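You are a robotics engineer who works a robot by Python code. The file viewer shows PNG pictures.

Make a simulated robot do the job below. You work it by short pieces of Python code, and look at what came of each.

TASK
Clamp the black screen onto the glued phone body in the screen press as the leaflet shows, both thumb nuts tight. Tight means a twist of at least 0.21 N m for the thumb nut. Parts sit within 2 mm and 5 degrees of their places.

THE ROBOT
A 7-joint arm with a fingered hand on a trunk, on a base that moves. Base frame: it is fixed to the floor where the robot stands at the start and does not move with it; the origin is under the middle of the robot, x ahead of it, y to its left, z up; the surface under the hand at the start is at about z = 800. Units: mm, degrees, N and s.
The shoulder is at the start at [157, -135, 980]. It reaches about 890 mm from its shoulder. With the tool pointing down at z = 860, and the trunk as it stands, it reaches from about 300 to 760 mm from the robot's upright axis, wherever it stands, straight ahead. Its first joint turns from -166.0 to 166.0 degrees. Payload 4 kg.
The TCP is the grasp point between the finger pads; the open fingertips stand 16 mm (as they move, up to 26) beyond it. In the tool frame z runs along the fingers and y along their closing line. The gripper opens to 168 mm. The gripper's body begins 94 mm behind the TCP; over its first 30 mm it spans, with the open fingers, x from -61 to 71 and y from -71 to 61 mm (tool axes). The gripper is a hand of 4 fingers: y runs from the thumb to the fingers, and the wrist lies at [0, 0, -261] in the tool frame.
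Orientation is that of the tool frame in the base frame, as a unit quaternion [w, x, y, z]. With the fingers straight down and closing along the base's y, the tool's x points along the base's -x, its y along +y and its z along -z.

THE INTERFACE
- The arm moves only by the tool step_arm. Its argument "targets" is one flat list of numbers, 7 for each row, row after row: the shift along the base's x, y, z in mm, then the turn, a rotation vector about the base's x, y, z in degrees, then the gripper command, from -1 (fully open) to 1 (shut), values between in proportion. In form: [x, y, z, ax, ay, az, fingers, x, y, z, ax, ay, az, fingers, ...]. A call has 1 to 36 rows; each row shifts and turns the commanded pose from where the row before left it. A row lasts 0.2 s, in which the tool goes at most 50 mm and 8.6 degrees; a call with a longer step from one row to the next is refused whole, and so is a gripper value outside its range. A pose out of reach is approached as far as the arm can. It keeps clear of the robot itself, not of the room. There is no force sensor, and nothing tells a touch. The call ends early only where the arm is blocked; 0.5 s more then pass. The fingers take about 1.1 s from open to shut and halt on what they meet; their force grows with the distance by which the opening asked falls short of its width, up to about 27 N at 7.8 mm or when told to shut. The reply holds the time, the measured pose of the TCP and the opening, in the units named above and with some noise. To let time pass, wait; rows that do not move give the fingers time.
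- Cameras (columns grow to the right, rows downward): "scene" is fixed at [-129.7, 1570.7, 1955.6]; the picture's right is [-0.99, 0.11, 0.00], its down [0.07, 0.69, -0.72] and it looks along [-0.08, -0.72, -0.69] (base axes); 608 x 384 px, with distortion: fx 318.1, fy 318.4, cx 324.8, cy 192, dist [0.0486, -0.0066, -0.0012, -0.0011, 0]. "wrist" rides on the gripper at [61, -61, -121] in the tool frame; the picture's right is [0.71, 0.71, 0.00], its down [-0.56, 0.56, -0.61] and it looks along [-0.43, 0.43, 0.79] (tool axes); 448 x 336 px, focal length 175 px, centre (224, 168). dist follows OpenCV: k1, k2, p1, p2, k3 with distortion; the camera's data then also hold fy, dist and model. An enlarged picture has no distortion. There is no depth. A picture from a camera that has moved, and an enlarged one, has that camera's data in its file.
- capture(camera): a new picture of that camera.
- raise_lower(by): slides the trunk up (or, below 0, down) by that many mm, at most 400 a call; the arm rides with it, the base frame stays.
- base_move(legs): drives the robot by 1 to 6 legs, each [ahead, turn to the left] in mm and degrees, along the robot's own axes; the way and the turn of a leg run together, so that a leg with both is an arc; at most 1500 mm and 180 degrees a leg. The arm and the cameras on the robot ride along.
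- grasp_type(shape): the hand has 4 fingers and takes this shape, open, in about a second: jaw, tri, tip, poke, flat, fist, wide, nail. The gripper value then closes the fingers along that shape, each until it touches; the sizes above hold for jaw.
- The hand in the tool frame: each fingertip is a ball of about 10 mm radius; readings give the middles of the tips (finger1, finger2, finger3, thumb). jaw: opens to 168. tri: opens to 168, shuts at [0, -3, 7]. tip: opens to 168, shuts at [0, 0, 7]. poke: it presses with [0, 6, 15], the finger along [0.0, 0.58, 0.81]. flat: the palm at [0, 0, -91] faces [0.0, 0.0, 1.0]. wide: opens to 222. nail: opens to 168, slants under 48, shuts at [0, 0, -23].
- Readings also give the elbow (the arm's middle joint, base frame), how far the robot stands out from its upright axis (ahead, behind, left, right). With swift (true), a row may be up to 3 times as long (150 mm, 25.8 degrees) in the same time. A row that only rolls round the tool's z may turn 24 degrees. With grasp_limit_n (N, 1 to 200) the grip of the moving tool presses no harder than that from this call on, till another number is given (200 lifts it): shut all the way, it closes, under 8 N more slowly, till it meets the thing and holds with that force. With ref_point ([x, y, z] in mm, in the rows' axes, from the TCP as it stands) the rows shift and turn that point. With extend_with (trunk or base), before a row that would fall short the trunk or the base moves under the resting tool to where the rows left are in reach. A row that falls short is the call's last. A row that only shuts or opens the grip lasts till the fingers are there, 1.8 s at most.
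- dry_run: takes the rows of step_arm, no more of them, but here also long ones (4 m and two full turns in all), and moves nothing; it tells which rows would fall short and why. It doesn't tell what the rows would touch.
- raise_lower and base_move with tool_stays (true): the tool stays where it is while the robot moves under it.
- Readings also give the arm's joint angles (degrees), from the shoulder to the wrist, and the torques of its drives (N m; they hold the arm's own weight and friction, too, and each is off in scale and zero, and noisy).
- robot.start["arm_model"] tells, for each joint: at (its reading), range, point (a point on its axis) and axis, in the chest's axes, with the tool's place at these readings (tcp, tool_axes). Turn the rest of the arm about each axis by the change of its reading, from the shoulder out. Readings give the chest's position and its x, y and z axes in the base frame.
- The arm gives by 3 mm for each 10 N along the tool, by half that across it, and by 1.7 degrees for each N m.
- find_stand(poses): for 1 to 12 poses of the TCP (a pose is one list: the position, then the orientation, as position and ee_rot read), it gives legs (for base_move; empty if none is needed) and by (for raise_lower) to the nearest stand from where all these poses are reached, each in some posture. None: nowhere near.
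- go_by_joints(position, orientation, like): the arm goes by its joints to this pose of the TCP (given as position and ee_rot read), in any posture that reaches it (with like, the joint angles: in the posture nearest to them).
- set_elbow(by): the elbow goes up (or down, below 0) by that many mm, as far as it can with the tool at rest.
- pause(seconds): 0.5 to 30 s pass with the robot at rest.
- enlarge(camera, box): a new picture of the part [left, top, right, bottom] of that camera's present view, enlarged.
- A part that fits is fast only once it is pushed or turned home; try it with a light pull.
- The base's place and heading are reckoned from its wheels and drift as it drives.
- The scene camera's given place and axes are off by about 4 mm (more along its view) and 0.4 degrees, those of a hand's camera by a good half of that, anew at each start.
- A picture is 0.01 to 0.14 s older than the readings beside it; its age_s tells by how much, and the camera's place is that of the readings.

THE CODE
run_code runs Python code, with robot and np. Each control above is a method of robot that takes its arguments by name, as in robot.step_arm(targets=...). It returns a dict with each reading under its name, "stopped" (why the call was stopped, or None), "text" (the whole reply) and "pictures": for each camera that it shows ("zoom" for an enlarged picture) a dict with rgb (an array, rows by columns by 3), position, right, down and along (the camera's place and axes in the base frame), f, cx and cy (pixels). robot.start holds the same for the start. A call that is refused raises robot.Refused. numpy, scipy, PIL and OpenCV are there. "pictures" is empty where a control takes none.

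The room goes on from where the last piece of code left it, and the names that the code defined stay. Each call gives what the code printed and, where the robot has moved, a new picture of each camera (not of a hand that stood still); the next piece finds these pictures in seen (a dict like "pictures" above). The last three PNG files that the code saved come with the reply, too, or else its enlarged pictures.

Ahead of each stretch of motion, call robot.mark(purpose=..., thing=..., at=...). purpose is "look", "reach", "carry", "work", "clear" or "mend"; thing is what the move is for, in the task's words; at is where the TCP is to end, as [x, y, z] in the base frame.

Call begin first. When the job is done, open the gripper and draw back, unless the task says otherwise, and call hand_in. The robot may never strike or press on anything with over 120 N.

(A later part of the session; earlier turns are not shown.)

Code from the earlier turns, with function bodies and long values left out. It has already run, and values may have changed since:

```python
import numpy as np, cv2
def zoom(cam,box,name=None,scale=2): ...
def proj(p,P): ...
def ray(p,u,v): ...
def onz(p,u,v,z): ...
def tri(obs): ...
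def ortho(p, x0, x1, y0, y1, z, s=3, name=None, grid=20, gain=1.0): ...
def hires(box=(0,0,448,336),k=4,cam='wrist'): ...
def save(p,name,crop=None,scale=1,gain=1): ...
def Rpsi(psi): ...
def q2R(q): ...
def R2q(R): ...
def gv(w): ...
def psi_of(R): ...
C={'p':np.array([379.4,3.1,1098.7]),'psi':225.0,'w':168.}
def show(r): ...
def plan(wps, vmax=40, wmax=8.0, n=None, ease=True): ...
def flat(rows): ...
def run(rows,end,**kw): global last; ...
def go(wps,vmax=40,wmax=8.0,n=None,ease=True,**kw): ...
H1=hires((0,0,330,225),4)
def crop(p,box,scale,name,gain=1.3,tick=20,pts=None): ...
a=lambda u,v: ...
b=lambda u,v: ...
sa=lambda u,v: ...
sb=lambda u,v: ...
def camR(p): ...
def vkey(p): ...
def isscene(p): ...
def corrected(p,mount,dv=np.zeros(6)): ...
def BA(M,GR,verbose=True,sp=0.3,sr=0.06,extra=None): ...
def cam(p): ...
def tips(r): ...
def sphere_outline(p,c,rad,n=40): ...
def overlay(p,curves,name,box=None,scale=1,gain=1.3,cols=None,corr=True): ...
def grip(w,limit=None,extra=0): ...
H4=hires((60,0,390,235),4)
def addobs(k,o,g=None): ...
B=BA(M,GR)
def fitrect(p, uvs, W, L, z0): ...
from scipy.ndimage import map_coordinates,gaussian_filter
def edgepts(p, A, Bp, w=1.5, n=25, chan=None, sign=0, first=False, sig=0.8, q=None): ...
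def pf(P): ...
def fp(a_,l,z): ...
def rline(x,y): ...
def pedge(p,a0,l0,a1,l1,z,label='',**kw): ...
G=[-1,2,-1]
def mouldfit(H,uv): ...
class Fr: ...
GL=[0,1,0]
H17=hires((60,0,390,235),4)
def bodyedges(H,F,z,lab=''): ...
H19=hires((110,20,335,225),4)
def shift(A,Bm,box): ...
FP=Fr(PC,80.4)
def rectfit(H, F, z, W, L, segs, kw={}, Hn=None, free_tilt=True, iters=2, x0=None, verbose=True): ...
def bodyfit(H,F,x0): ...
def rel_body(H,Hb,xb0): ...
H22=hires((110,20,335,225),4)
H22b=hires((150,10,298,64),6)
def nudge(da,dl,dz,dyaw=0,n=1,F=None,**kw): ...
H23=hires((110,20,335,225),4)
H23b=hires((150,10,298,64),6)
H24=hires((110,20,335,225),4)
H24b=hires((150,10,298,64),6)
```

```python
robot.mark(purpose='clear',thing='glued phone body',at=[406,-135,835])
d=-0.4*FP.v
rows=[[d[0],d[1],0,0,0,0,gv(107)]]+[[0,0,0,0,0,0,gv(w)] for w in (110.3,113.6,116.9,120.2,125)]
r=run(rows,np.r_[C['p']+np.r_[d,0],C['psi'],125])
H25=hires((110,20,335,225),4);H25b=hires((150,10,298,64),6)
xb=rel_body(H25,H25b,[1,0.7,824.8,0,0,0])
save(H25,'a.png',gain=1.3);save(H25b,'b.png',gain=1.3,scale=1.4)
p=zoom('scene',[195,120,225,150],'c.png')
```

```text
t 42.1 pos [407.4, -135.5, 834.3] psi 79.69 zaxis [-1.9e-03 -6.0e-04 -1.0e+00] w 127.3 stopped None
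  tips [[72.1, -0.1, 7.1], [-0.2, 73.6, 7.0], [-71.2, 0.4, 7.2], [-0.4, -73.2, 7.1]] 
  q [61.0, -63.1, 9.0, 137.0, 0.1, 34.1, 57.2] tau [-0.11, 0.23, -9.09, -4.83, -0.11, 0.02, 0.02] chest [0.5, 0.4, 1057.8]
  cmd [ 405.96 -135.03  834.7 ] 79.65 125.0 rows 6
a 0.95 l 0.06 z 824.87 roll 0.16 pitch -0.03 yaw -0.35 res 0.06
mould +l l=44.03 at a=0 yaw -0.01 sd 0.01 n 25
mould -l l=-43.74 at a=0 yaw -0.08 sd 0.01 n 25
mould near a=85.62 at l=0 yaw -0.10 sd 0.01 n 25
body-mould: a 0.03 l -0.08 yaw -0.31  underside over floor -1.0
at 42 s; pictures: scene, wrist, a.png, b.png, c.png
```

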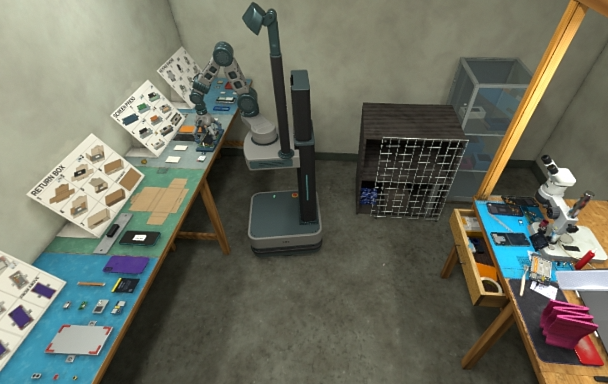

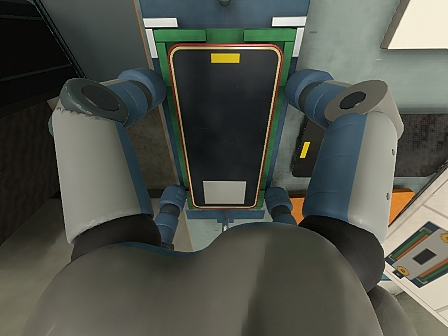

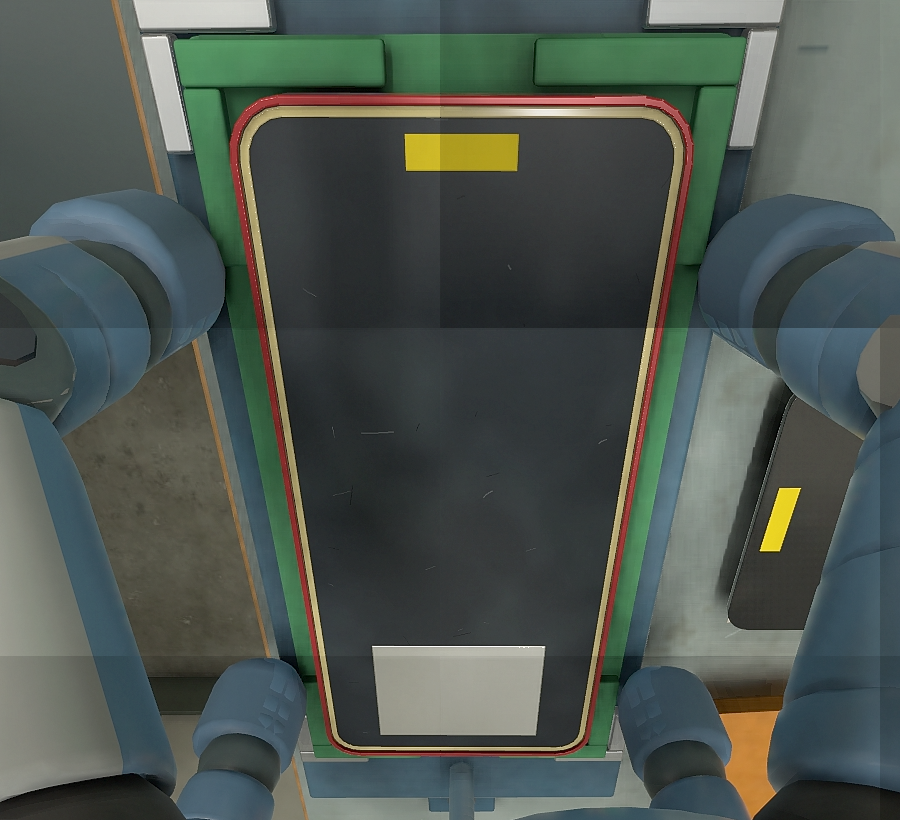

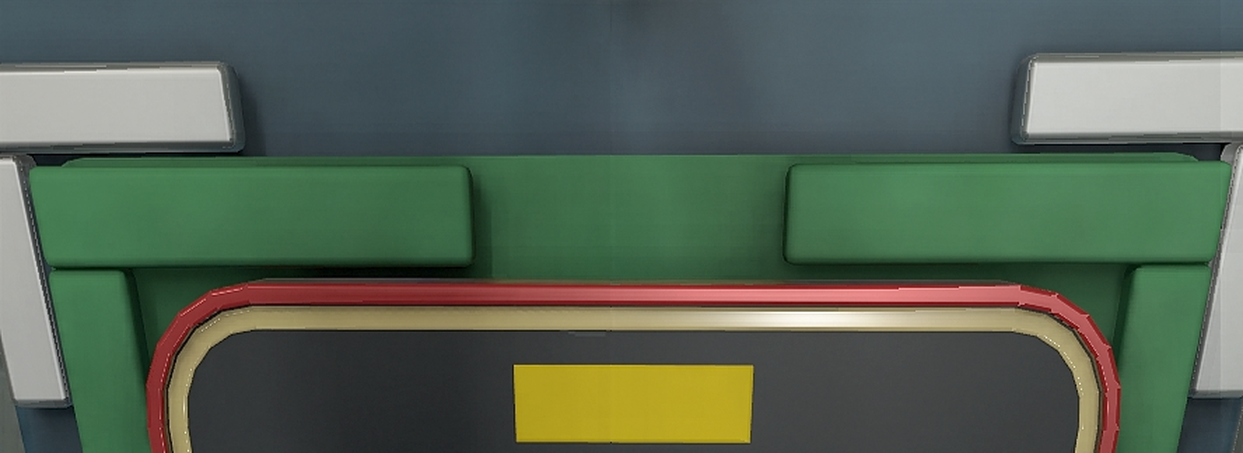

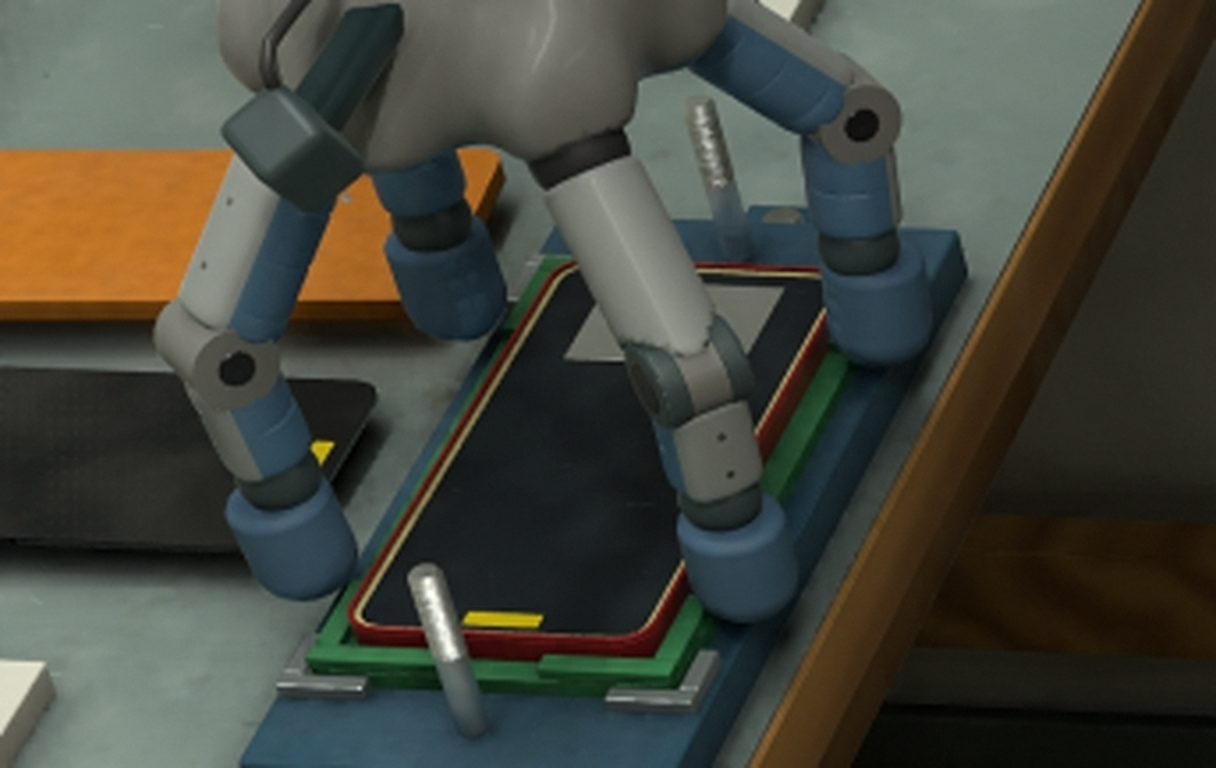

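```python
FS=Fr((551.7,-167.3),170.5)
ys=[B['X'][k] for k in('ysrn','ysln','yslf','ysrf')];print('mark',np.round(FS.to(np.array(ys)),2))
FS.edge(H1,-5,-35.5,60,-35.5,810.75,'H1 -l',w=2,chan=GL)
FS.edge(H1,76.3,-25,76.3,25,810.75,'H1 near',w=2,chan=GL)
FS.edge(H17,-60,35.5,10,35.5,810.75,'H17 +l',w=2,chan=GL)
FS.edge(H17,76.3,0,76.3,25,810.75,'H17 near',w=2,chan=GL)
FS.edge(H4,-76.3,10,-76.3,25,810.75,'H4 far',w=2.5,chan=GL)
FS.edge(H19,-76.3,20,-76.3,27,810.75,'H19 far',w=2.5,chan=GL)
Hs=hires((280,90,448,215),4)
FS.edge(Hs,-60,-35.5,-20,-35.5,810.75,'Hs -l',w=2,chan=GL)
FS.ortho(Hs,-90,90,-70,50,810.75,5,'a.png',gain=1.6)
# rim of the body
FBp=Fr(FP.at(xb[0],xb[1],0),FP.ang+xb[5])
im=FBp.ortho(H25b,68,82,-42,-14,xb[2]+0.5,30,'b.png',grid=1)
im=FBp.ortho(H25,-5,5,30,42,xb[2]+0.9,40,'c.png',grid=1)
```

```text
mark [[73.02 -9.02]
 [73.1   8.82]
 [68.12  8.83]
 [67.96 -9.08]]
H1 -l l=-35.26 at a=28 yaw -0.04 sd 0.02 n 23
H1 near a=76.46 at l=0 yaw 0.02 sd 0.01 n 25
H17 +l l=36.01 at a=-25 yaw -0.01 sd 0.03 n 20
H17 near a=77.48 at l=12 yaw 0.09 sd 0.04 n 23
H4 far a=-75.62 at l=18 yaw -0.52 sd 0.02 n 23
H19 far a=-75.90 at l=24 yaw -0.08 sd 0.02 n 20
Hs -l l=-34.48 at a=-40 yaw -0.11 sd 0.09 n 19
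at 42 s; pictures: a.png, b.png, c.png
```

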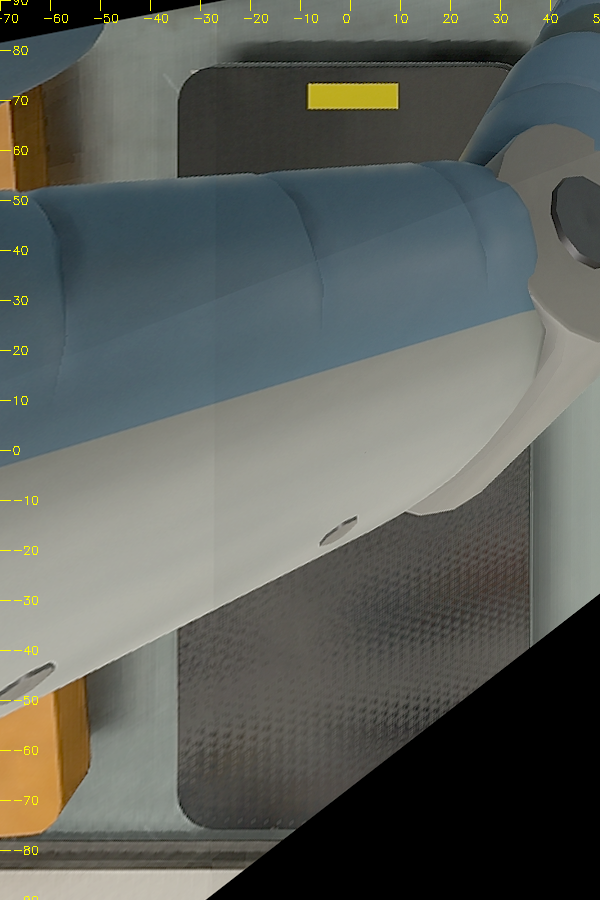

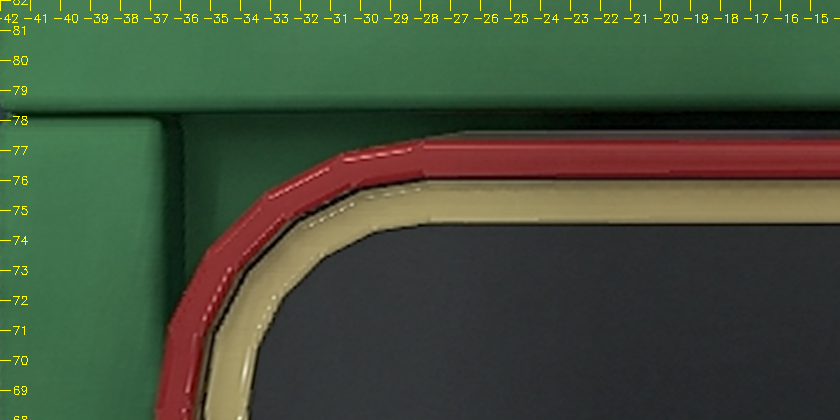

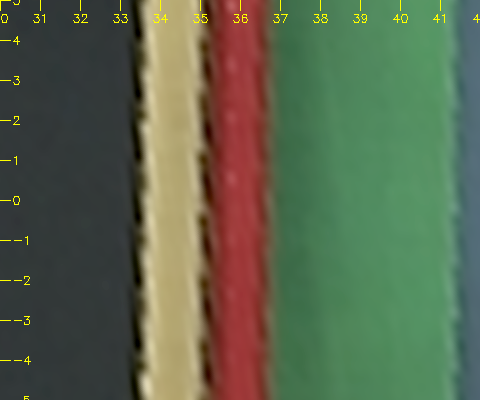

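```python
Ps=FS.at(18.3,0.5,0)[:2];print(Ps)
robot.mark(purpose='reach',thing='black screen',at=[Ps[0],Ps[1],817.6])
rows,end=plan([((406,-135,856),79.7,125),((416,-137,882),88,112),((470,-150,886),130,111),((Ps[0]-2,Ps[1],858),168,111),((Ps[0],Ps[1],834),170.5,111)],vmax=30,wmax=8)
print(robot.dry_run(targets=flat(rows))['text'],len(rows))
r=run(rows,end)
print(np.round(FS.to(tips(r)),1),np.round(tips(r)[:,2],1))
H26=hires((0,0,330,235),4)
save(H26,'a.png',gain=1.3)
S26=zoom('scene',[160,115,215,155],'b.png')
```

```text
[ 533.73349729 -163.78648601]
every row is in reach
fingertips at the last pose, as now bent (base frame): [[492.0, -105.0, 827.0], [594.0, -121.0, 827.0], [575.0, -222.0, 827.0], [475.0, -206.0, 827.0]] 16
t 45.7 pos [534.0, -163.6, 833.4] psi 170.38 zaxis [ 9.0e-04  1.8e-03 -1.0e+00] w 111.7 stopped None
  tips [[64.5, 0.3, 7.3], [0.0, 65.1, 7.4], [-65.1, -0.1, 7.1], [0.5, -65.3, 7.9]] 
  q [59.9, -57.0, 29.5, 105.0, 0.0, 45.4, -38.5] tau [0.08, -0.2, -14.65, -5.31, -0.09, -0.03, 0.03] chest [-0.1, -0.4, 1057.5]
  cmd [ 533.73 -163.79  834.  ] 170.5 111.0 rows 16
[[ 63.4  46.7]
 [-28.1  46.7]
 [-27.8 -45.5]
 [ 64.7 -45. ]] [826.2 826.1 826.2 825.4]
at 46 s; pictures: scene, wrist, a.png, b.png
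```

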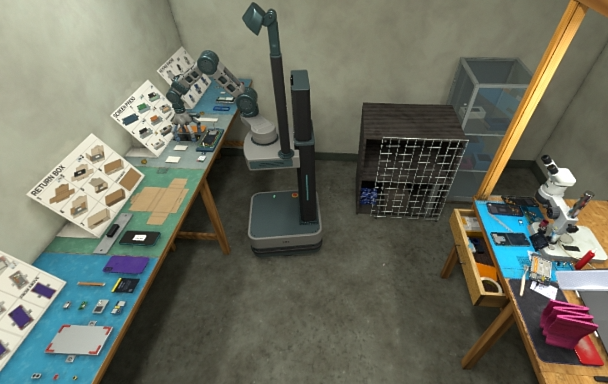

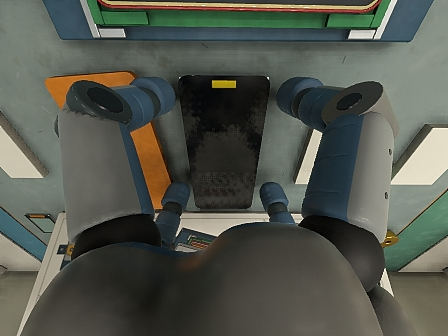

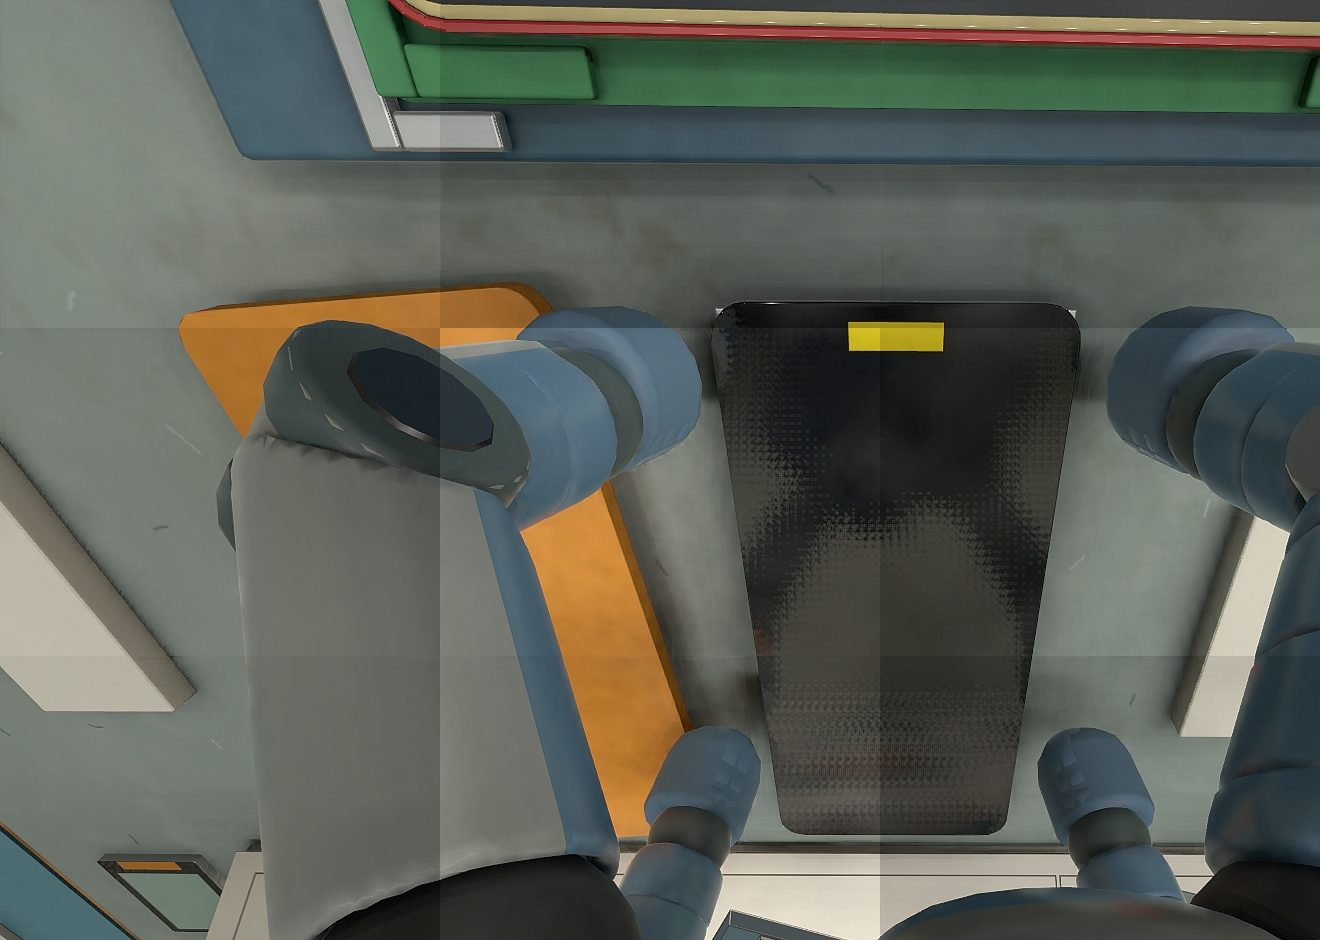

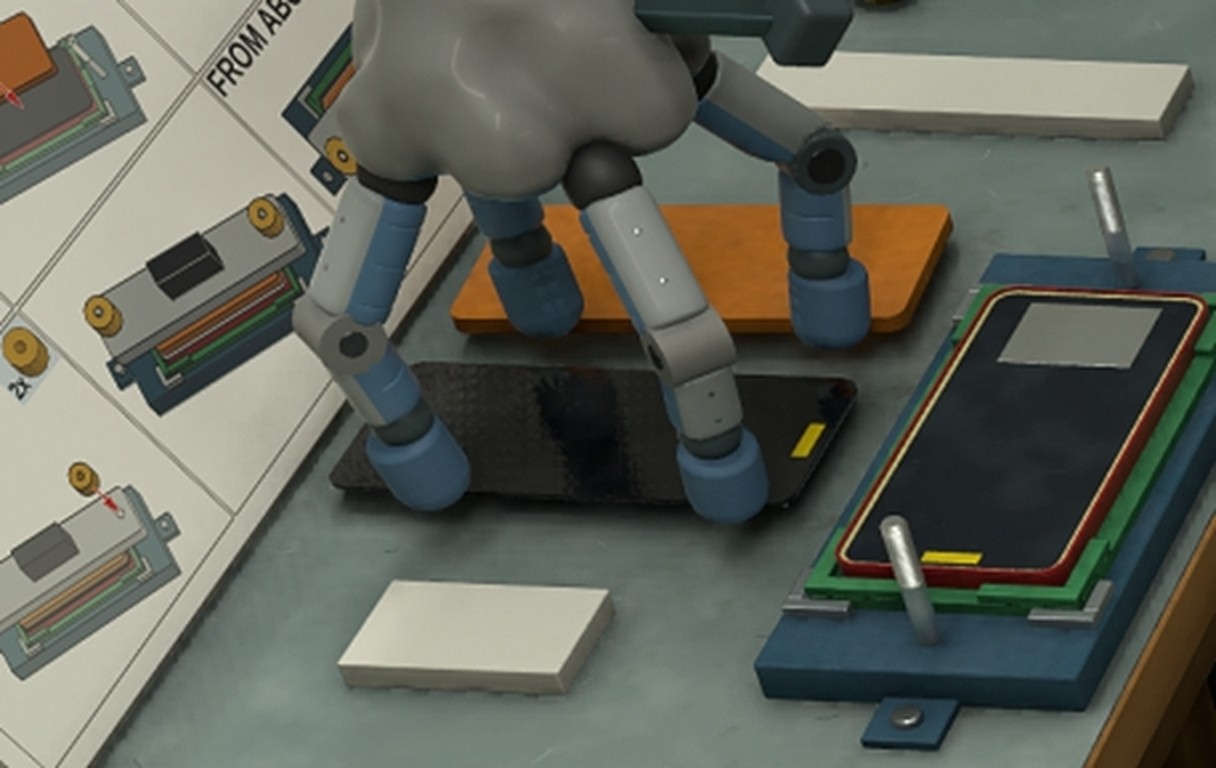

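```python
def screenfit(H,F,x0,segs=None,W=70.9,L=152.3,**k):
    segs=segs or [('+l',-10,45,dict(sign=1)),('-l',-10,45,dict(sign=-1)),('+l',-66,-50,dict(sign=1)),('-l',-66,-50,dict(sign=-1)),('+a',-24,24,dict(sign=-1)),('-a',-24,24,dict(sign=1))]
    return rectfit(H,F,0,W,L,segs,dict(chan=GL,w=1.5),x0=x0,iters=3,**k)
FS.edge(H26,-60,35.5,60,35.5,810.75,'+l',w=2,chan=GL);FS.edge(H26,-60,-35.5,60,-35.5,810.75,'-l',w=2,chan=GL)
FS.edge(H26,76.5,-25,76.5,25,810.75,'near',w=2,chan=GL);FS.edge(H26,-76,-25,-76,25,810.75,'far',w=2,chan=GL)
q=cam(H26)
print('mark',[np.round(FS.to(onz(q,u,v,810.75)),2) for u,v in[(848.5,322),(944,322),(943,352),(849.5,351)]])
print('pad top left edge',[np.round(FS.to(onz(q,u,v,814.5)),1) for u,v in[(605,487),(684,733)]],'bottom',[np.round(FS.to(onz(q,u,v,808.4)),1) for u,v in[(612,481),(692,728)]])
# finger inner silhouettes, put at the ball's level
print('fingers',[np.round(FS.to(onz(q,u,v,824)),1) for u,v in[(702,388),(1107,388),(761,765),(1038,768)]])
print(H26['position'])
```

```text
+l l=35.60 at a=0 yaw 0.02 sd 0.03 n 24
-l l=-34.87 at a=0 yaw 0.04 sd 0.04 n 22
near a=76.63 at l=0 yaw 0.02 sd 0.02 n 23
far a=-75.56 at l=0 yaw 0.14 sd 0.01 n 25
mark [array([73.27, -8.57]), array([73.37,  9.29]), array([68.12,  9.35]), array([68.21, -8.56])]
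pad top left edge [array([ 42.2, -60.6]), array([-28.1, -56.7])] bottom [array([ 40.9, -61.3]), array([-31.9, -56.6])]
fingers [array([ 65. , -34.4]), array([65.4, 38.2]), array([-30.6, -34.7]), array([-31.5,  38.4])]
[ 449.  -148.8  954.3]
at 46 s; pictures: none, as the robot has not moved
```

```python
r=nudge(0,-1.0,-16.2,0,n=4,F=FS)
print(np.round(FS.to(tips(r)),1),np.round(tips(r)[:,2],1))
H27=hires((0,0,330,235),4)
save(H27,'a.png',gain=1.3)
S27=zoom('scene',[160,115,215,155],'b.png')
xs=screenfit(H27,FS,[0.5,0.4,810.75,0,0,0],W=70.5,L=152.2); print(H27['position'])
```

```text
t 46.9 pos [533.3, -164.9, 817.9] psi 170.33 zaxis [ 1.8e-03 -9.0e-04 -1.0e+00] w 111.7 stopped None
  tips [[64.5, 0.3, 7.3], [0.0, 65.1, 7.4], [-65.1, -0.1, 7.1], [0.5, -65.3, 7.9]] 
  q [59.9, -56.8, 31.5, 105.4, 0.0, 42.8, -38.6] tau [-0.22, 0.32, -14.39, -5.18, 0.03, -0.03, 0.02] chest [-0.2, -0.2, 1057.4]
  cmd [ 533.57 -164.77  817.8 ] 170.5 111.0 rows 4
[[ 63.8  45.3]
 [-27.6  45.2]
 [-27.3 -46.9]
 [ 65.2 -46.4]] [810.5 810.6 810.9 809.9]
a 0.21 l 0.20 z 810.62 roll -0.16 pitch -0.18 yaw 0.15 res 0.33
[ 449.2 -150.5  938.4]
at 47 s; pictures: scene, wrist, a.png, b.png
```

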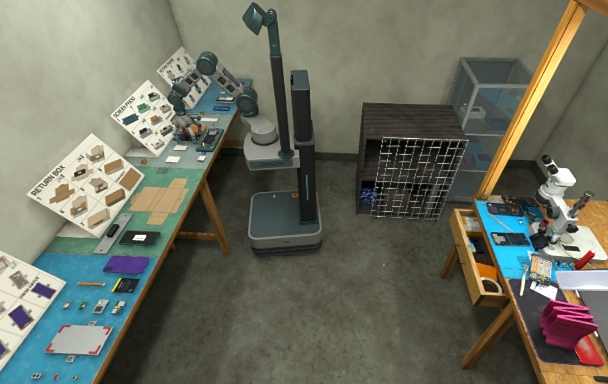

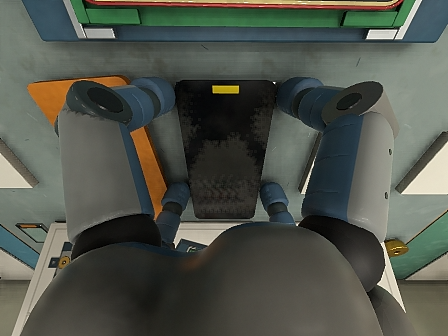

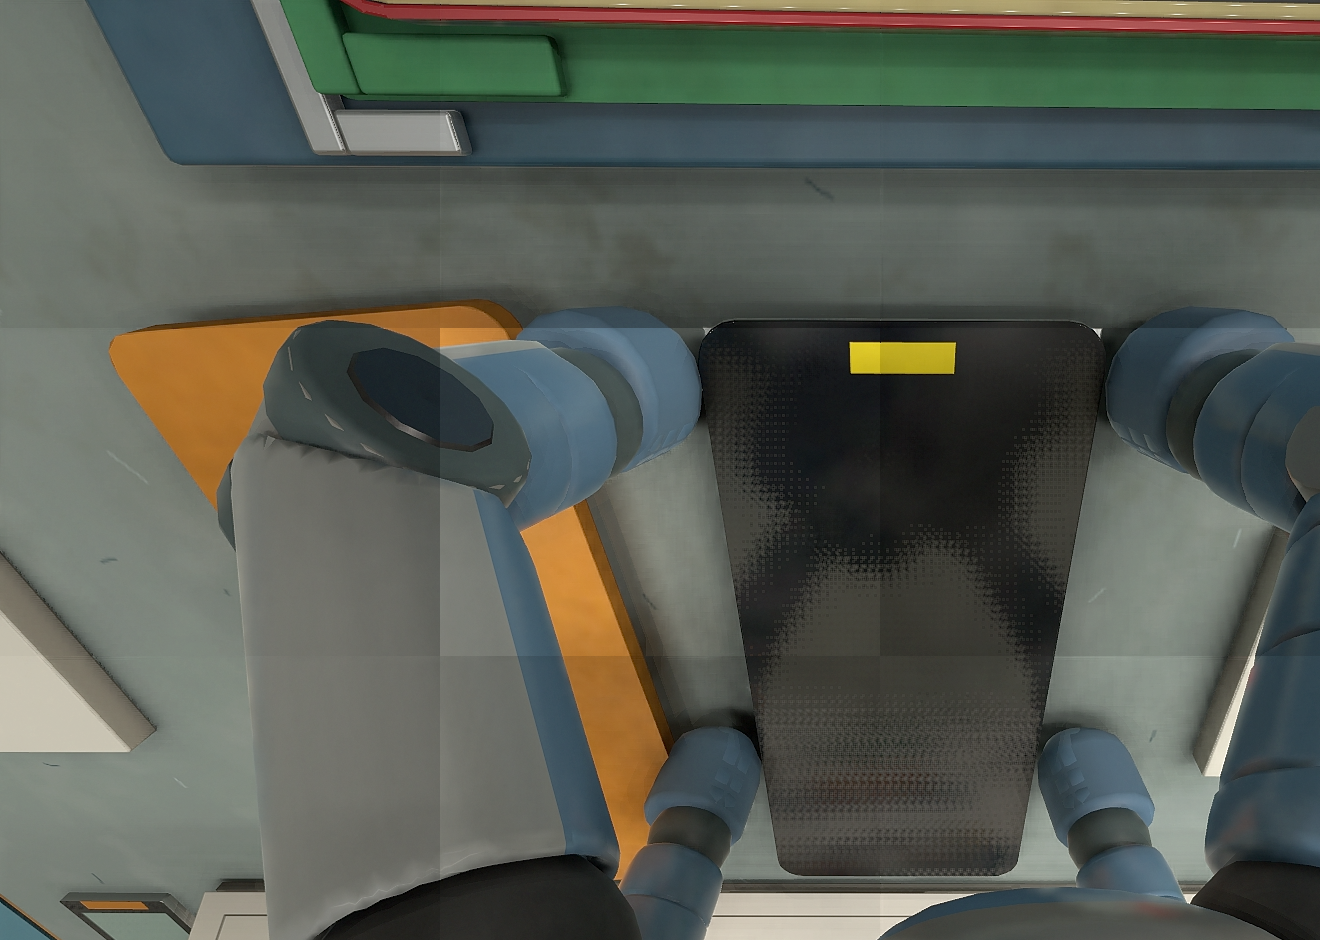

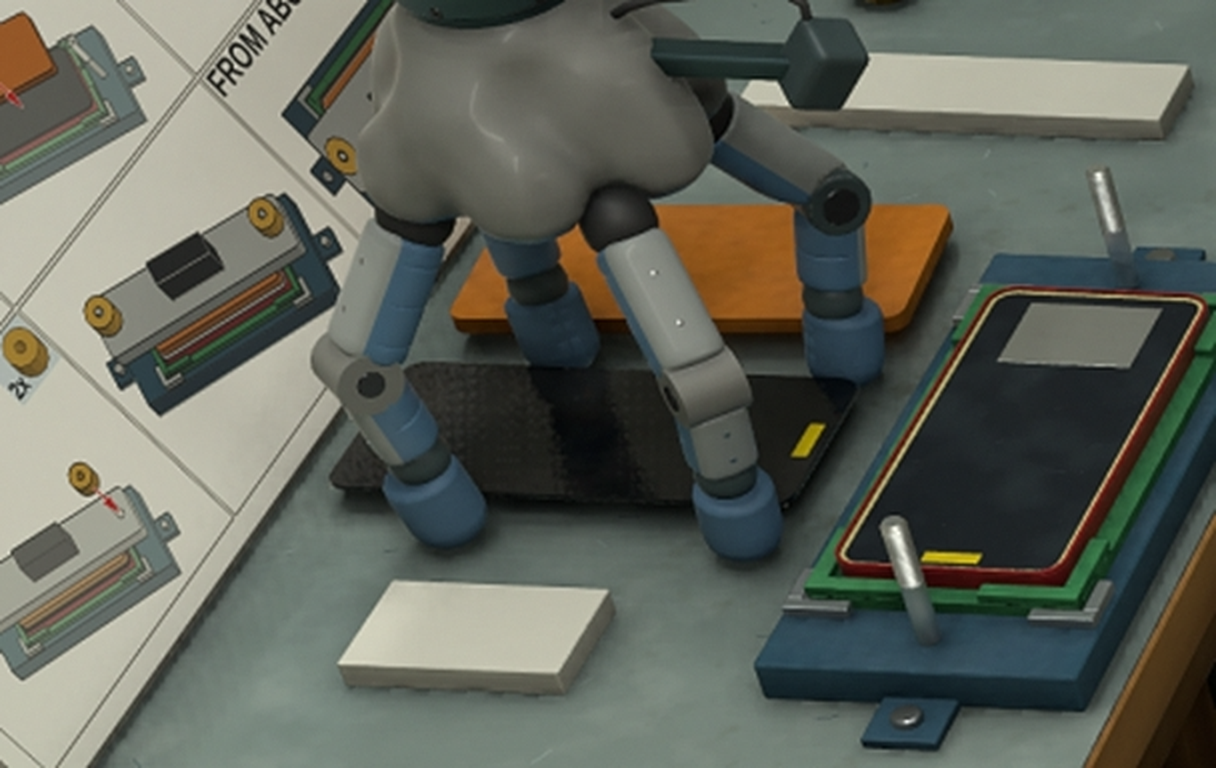

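```python
r=run([[0,0,0,0,0,0,gv(w)] for w in (107.6,104.3,101,97.5,97.5)],np.r_[C['p'],C['psi'],97.5],grasp_limit_n=4)
print(np.round(FS.to(tips(r)),1),np.round(tips(r)[:,2],1))
H28=hires((110,60,335,225),4)
save(H28,'a.png',gain=1.3)
xs=screenfit(H28,FS,[0.5,0.4,810.75,0,0,0],W=70.5,L=152.2); print(H28['position'])
```

```text
t 48.3 pos [533.3, -164.8, 818.2] psi 170.33 zaxis [ 2.7e-03  9.0e-04 -1.0e+00] w 103.9 stopped None
  tips [[61.4, -0.4, 6.1], [-0.7, 60.2, 7.3], [-60.9, 0.4, 7.6], [-0.3, -60.8, 6.3]] 
  q [59.9, -56.8, 31.5, 105.5, 0.0, 42.8, -38.6] tau [-0.17, 0.25, -14.3, -5.13, 0.0, 0.05, 0.02] chest [-0.2, -0.2, 1057.4]
  cmd [ 533.57 -164.77  817.8 ] 170.5 97.5 rows 5
[[ 62.1  42.7]
 [-24.6  41.4]
 [-24.7 -43.5]
 [ 61.5 -43.6]] [812.  811.1 810.7 811.7]
a 0.40 l 0.16 z 810.74 roll 0.07 pitch -0.24 yaw 0.11 res 0.36
[ 449.1 -150.5  938.6]
at 48 s; pictures: scene, wrist, a.png
```

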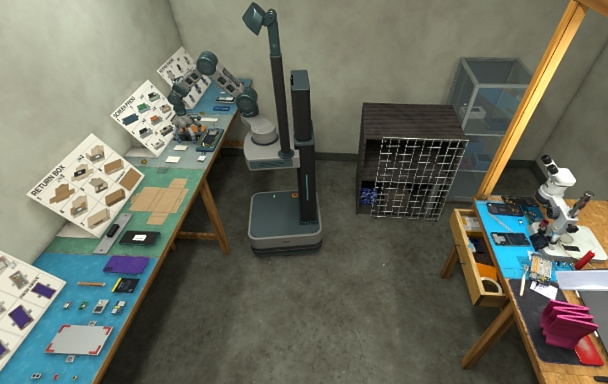

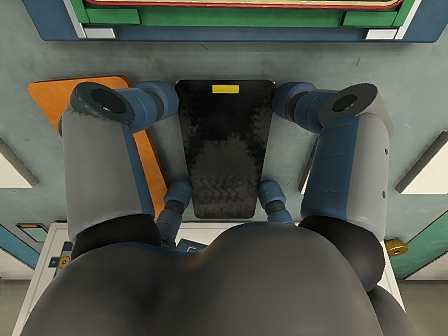

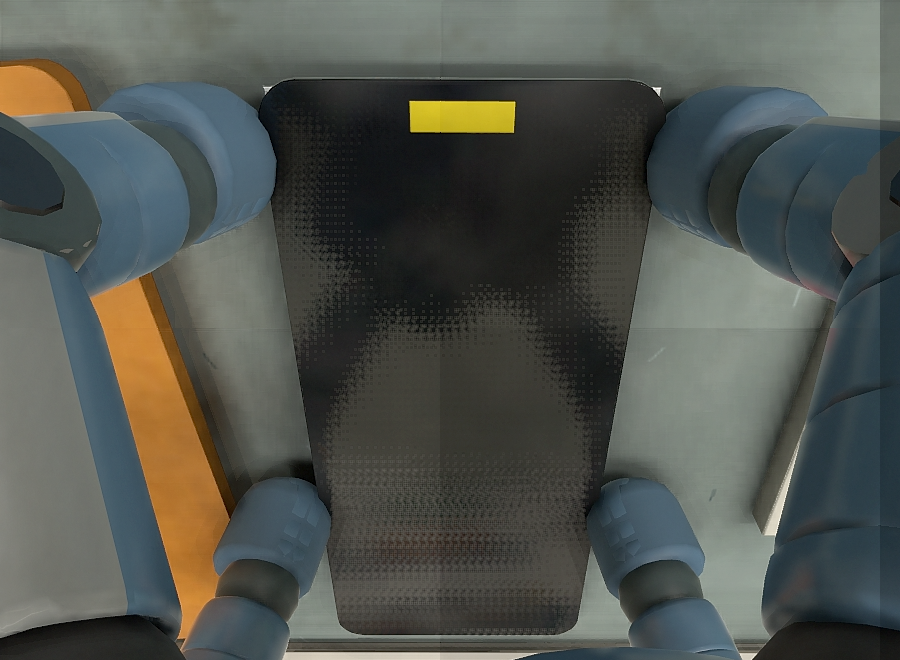

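```python
robot.mark(purpose='carry',thing='black screen',at=[410,-117,839])
r=go([(C['p']+[-0.3,0,6],C['psi'],97.5)],n=3)
H29=hires((110,60,335,225),4)
save(H29,'a.png',gain=1.3)
print(shift(H28,H29,(395,90,530,145)),shift(H28,H29,(400,620,520,650)))
xs=screenfit(H29,FS,[0.5,0.4,816,0,0,0],W=70.5,L=152.2); print(H29['position'],H29['position'][2]-xs[2])
```

```text
t 49.3 pos [533.5, -163.1, 823.1] psi 170.49 zaxis [ 2.7e-03  9.0e-04 -1.0e+00] w 103.9 stopped None
  tips [[61.4, -0.4, 6.1], [-0.7, 60.2, 7.3], [-60.9, 0.4, 7.6], [-0.3, -60.8, 6.3]] 
  q [59.8, -56.8, 30.7, 105.5, 0.0, 43.7, -38.5] tau [-0.38, 0.05, -14.5, -5.3, 0.06, 0.03, 0.02] chest [-0.2, -0.2, 1057.4]
  cmd [ 533.27 -164.77  823.8 ] 170.5 97.5 rows 3
[-0.16 -0.1 ] [-65.94   4.2 ]
a 1.09 l 0.31 z 813.96 roll 0.88 pitch 1.51 yaw -0.49 res 0.47
[ 447.8 -149.7  943.9] 129.9402762212119
at 49 s; pictures: scene, wrist, a.png
```

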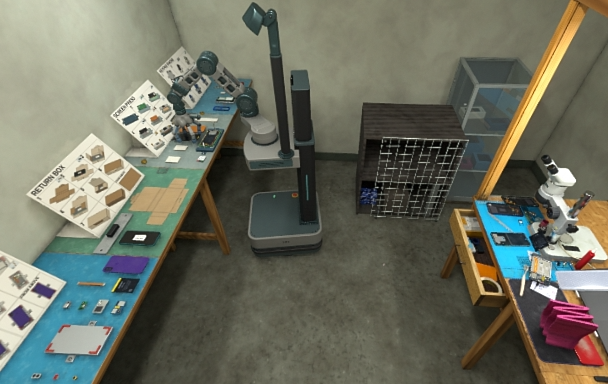

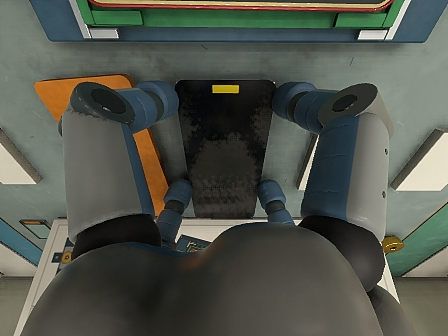

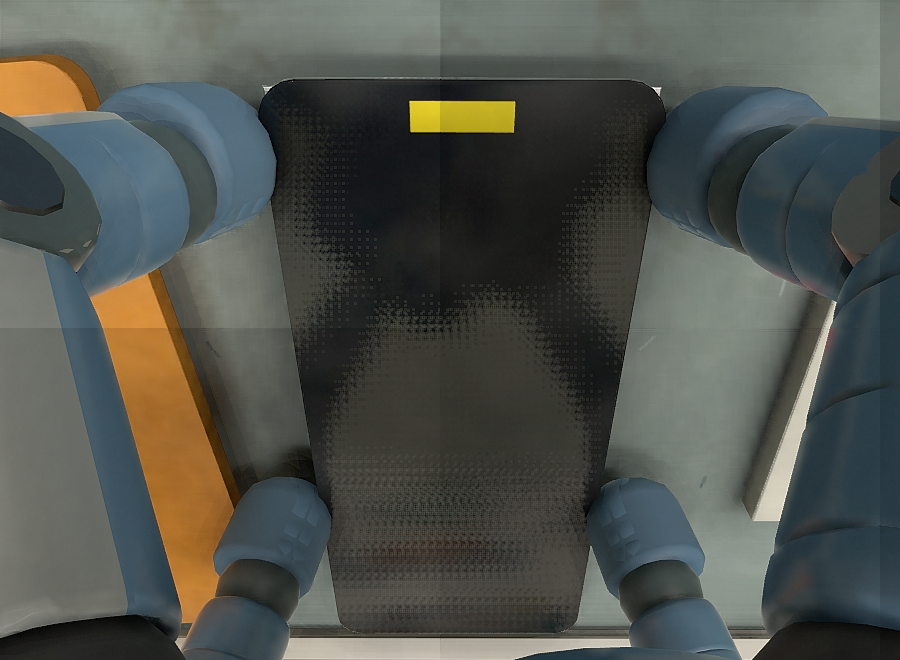

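```python
A=H28['rgb'][590:660,320:600];Bq=H29['rgb'][590:660,320:600]
save(np.vstack([A,Bq]),'a.png',scale=4.5,gain=2)
def rowedges(H,v,u0,u1):
    g=gaussian_filter(H['rgb'][v-6:v+7,u0:u1,1].astype(float),(0,1)); d=np.abs(np.gradient(g,axis=1)); out=[]
    for row in d:
        i=np.argmax(row[1:-1])+1; out.append(i+.5*(row[i-1]-row[i+1])/(row[i-1]-2*row[i]+row[i+1]))
    return np.mean(out)+u0
for H in(H28,H29): print([round(rowedges(H,v,*u),2) for v,u in[(260,(270,295)),(260,(630,655)),(430,(295,320)),(430,(600,625)),(600,(325,345)),(600,(570,592))]])
```

```text
[np.float64(279.37), np.float64(641.55), np.float64(307.0), np.float64(610.99), np.float64(334.37), np.float64(580.71)]
[np.float64(279.57), np.float64(641.41), np.float64(307.43), np.float64(610.66), np.float64(334.96), np.float64(580.25)]
at 49 s; pictures: a.png
```

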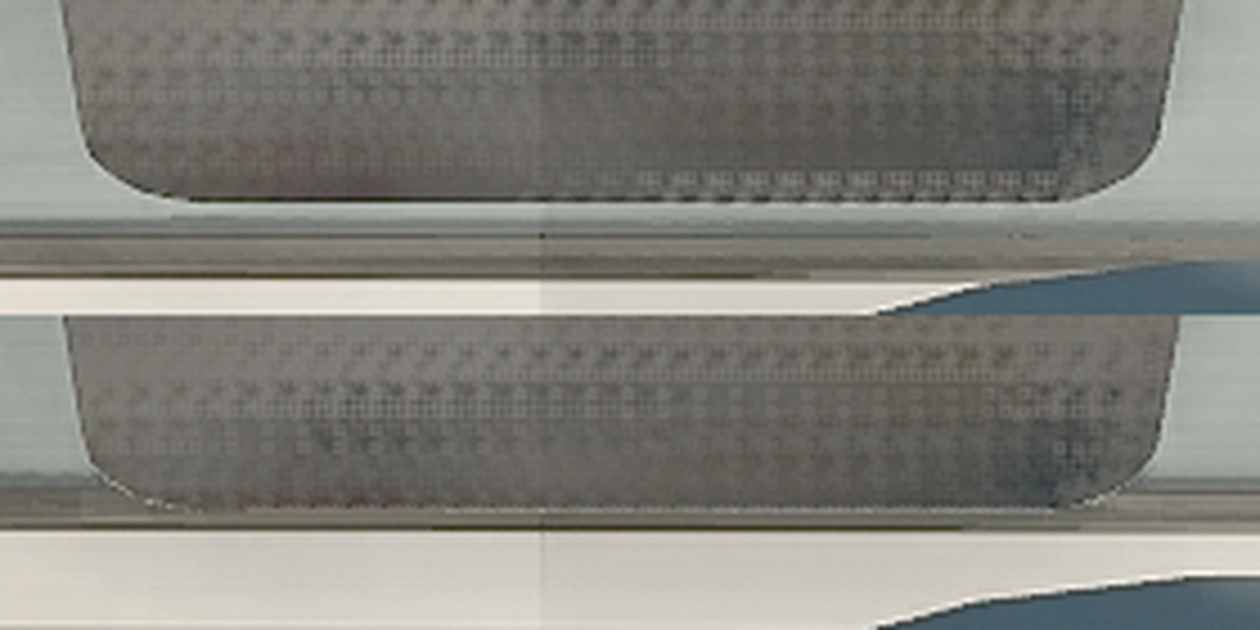

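```python
r=robot.pause(seconds=1.5); show(r)
H30=hires((110,60,335,225),4)
def widths(H):
    e=[rowedges(H,v,*u) for v,u in[(260,(270,295)),(260,(630,655)),(430,(295,320)),(430,(600,625)),(600,(325,345)),(600,(570,592))]]
    return np.round(np.diff(e)[::2],2)
for H in(H28,H29,H30): print(widths(H))
save(H30,'a.png',gain=1.3)
```

```text
t 50.8 pos [533.7, -163.2, 823.0] psi 170.49 zaxis [ 2.7e-03  9.0e-04 -1.0e+00] w 103.9 stopped None
  tips [[61.4, -0.4, 6.1], [-0.7, 60.2, 7.3], [-60.9, 0.4, 7.6], [-0.3, -60.8, 6.3]] 
  q [59.8, -56.7, 30.7, 105.4, 0.0, 43.7, -38.5] tau [-0.1, 0.16, -14.42, -5.48, 0.02, 0.03, 0.02] chest [-0.1, -0.3, 1057.4]
[362.18 303.99 246.35]
[361.84 303.23 245.29]
[361.83 303.24 245.28]
at 51 s; pictures: scene, wrist, a.png
```

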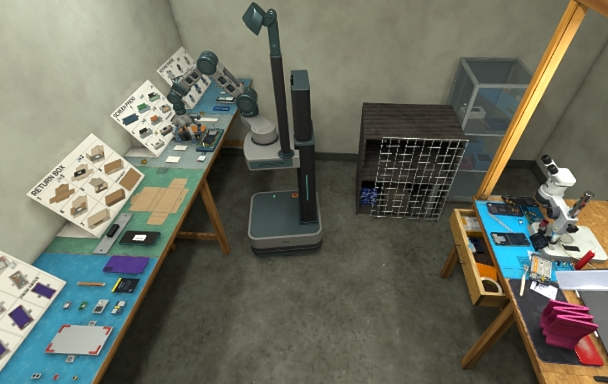

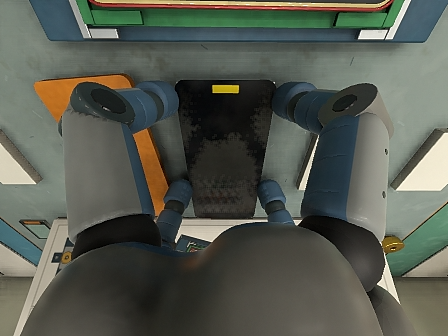

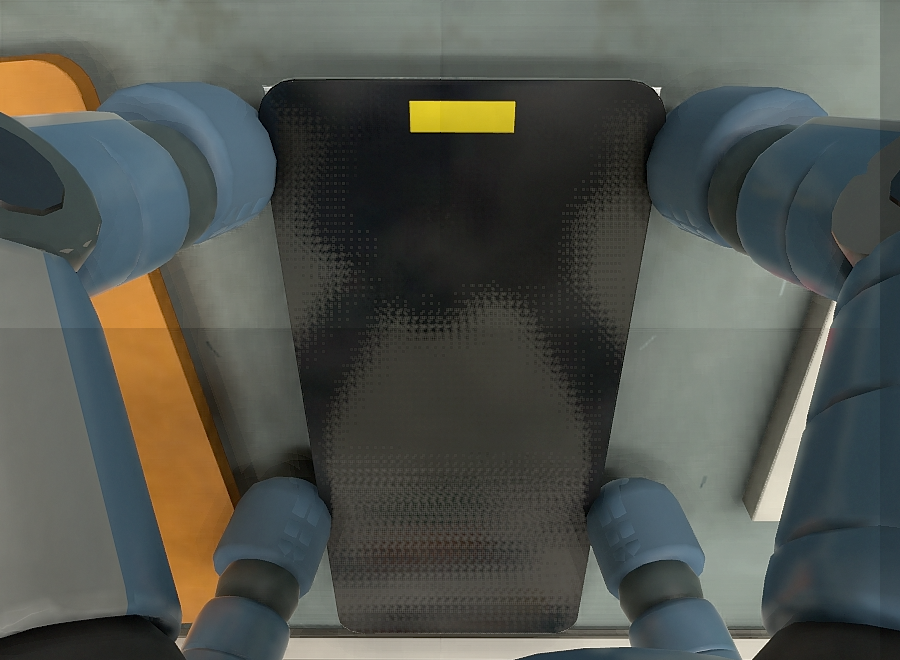

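```python
rows,end=plan([((529,-162,850),169,97.5),((505,-155,882),152,97.5),((450,-132,890),108,97.5),((412,-118,876),81,97.5),((409.0,-117.3,860),79.6,97.5),((409.0,-117.3,843.5),79.6,97.5)],vmax=22,wmax=6.5)
print(robot.dry_run(targets=flat(rows))['text'],len(rows))
r=run(rows,end)
H31=hires((110,20,335,225),4)
print(widths({'rgb':H31['rgb'][160:]}))
H31b=hires((150,50,298,104),6)
save(H31,'a.png',gain=1.3)
save(H31b,'b.png',gain=1.3,scale=1.4)
p=zoom('scene',[185,115,230,150],'c.png')
```

```text
every row is in reach
fingertips at the last pose, as now bent (base frame): [[459.0, -83.0, 836.0], [443.0, -167.0, 836.0], [359.0, -152.0, 836.0], [374.0, -67.0, 836.0]] 18
t 54.7 pos [408.8, -117.0, 842.5] psi 79.69 zaxis [-6.0e-04  1.9e-03 -1.0e+00] w 103.4 stopped None
  tips [[61.4, -0.4, 6.1], [-0.7, 60.2, 7.3], [-60.9, 0.4, 7.6], [-0.3, -60.8, 6.3]] 
  q [58.1, -63.3, 6.6, 137.5, -0.1, 35.9, 60.5] tau [-0.46, 0.42, -8.9, -4.71, -0.05, -0.06, -0.03] chest [-0.1, -0.2, 1057.6]
  cmd [ 409.  -117.3  843.5] 79.6 97.5 rows 18
[360.97 302.69 244.51]
at 55 s; pictures: scene, wrist, a.png, b.png, c.png
```

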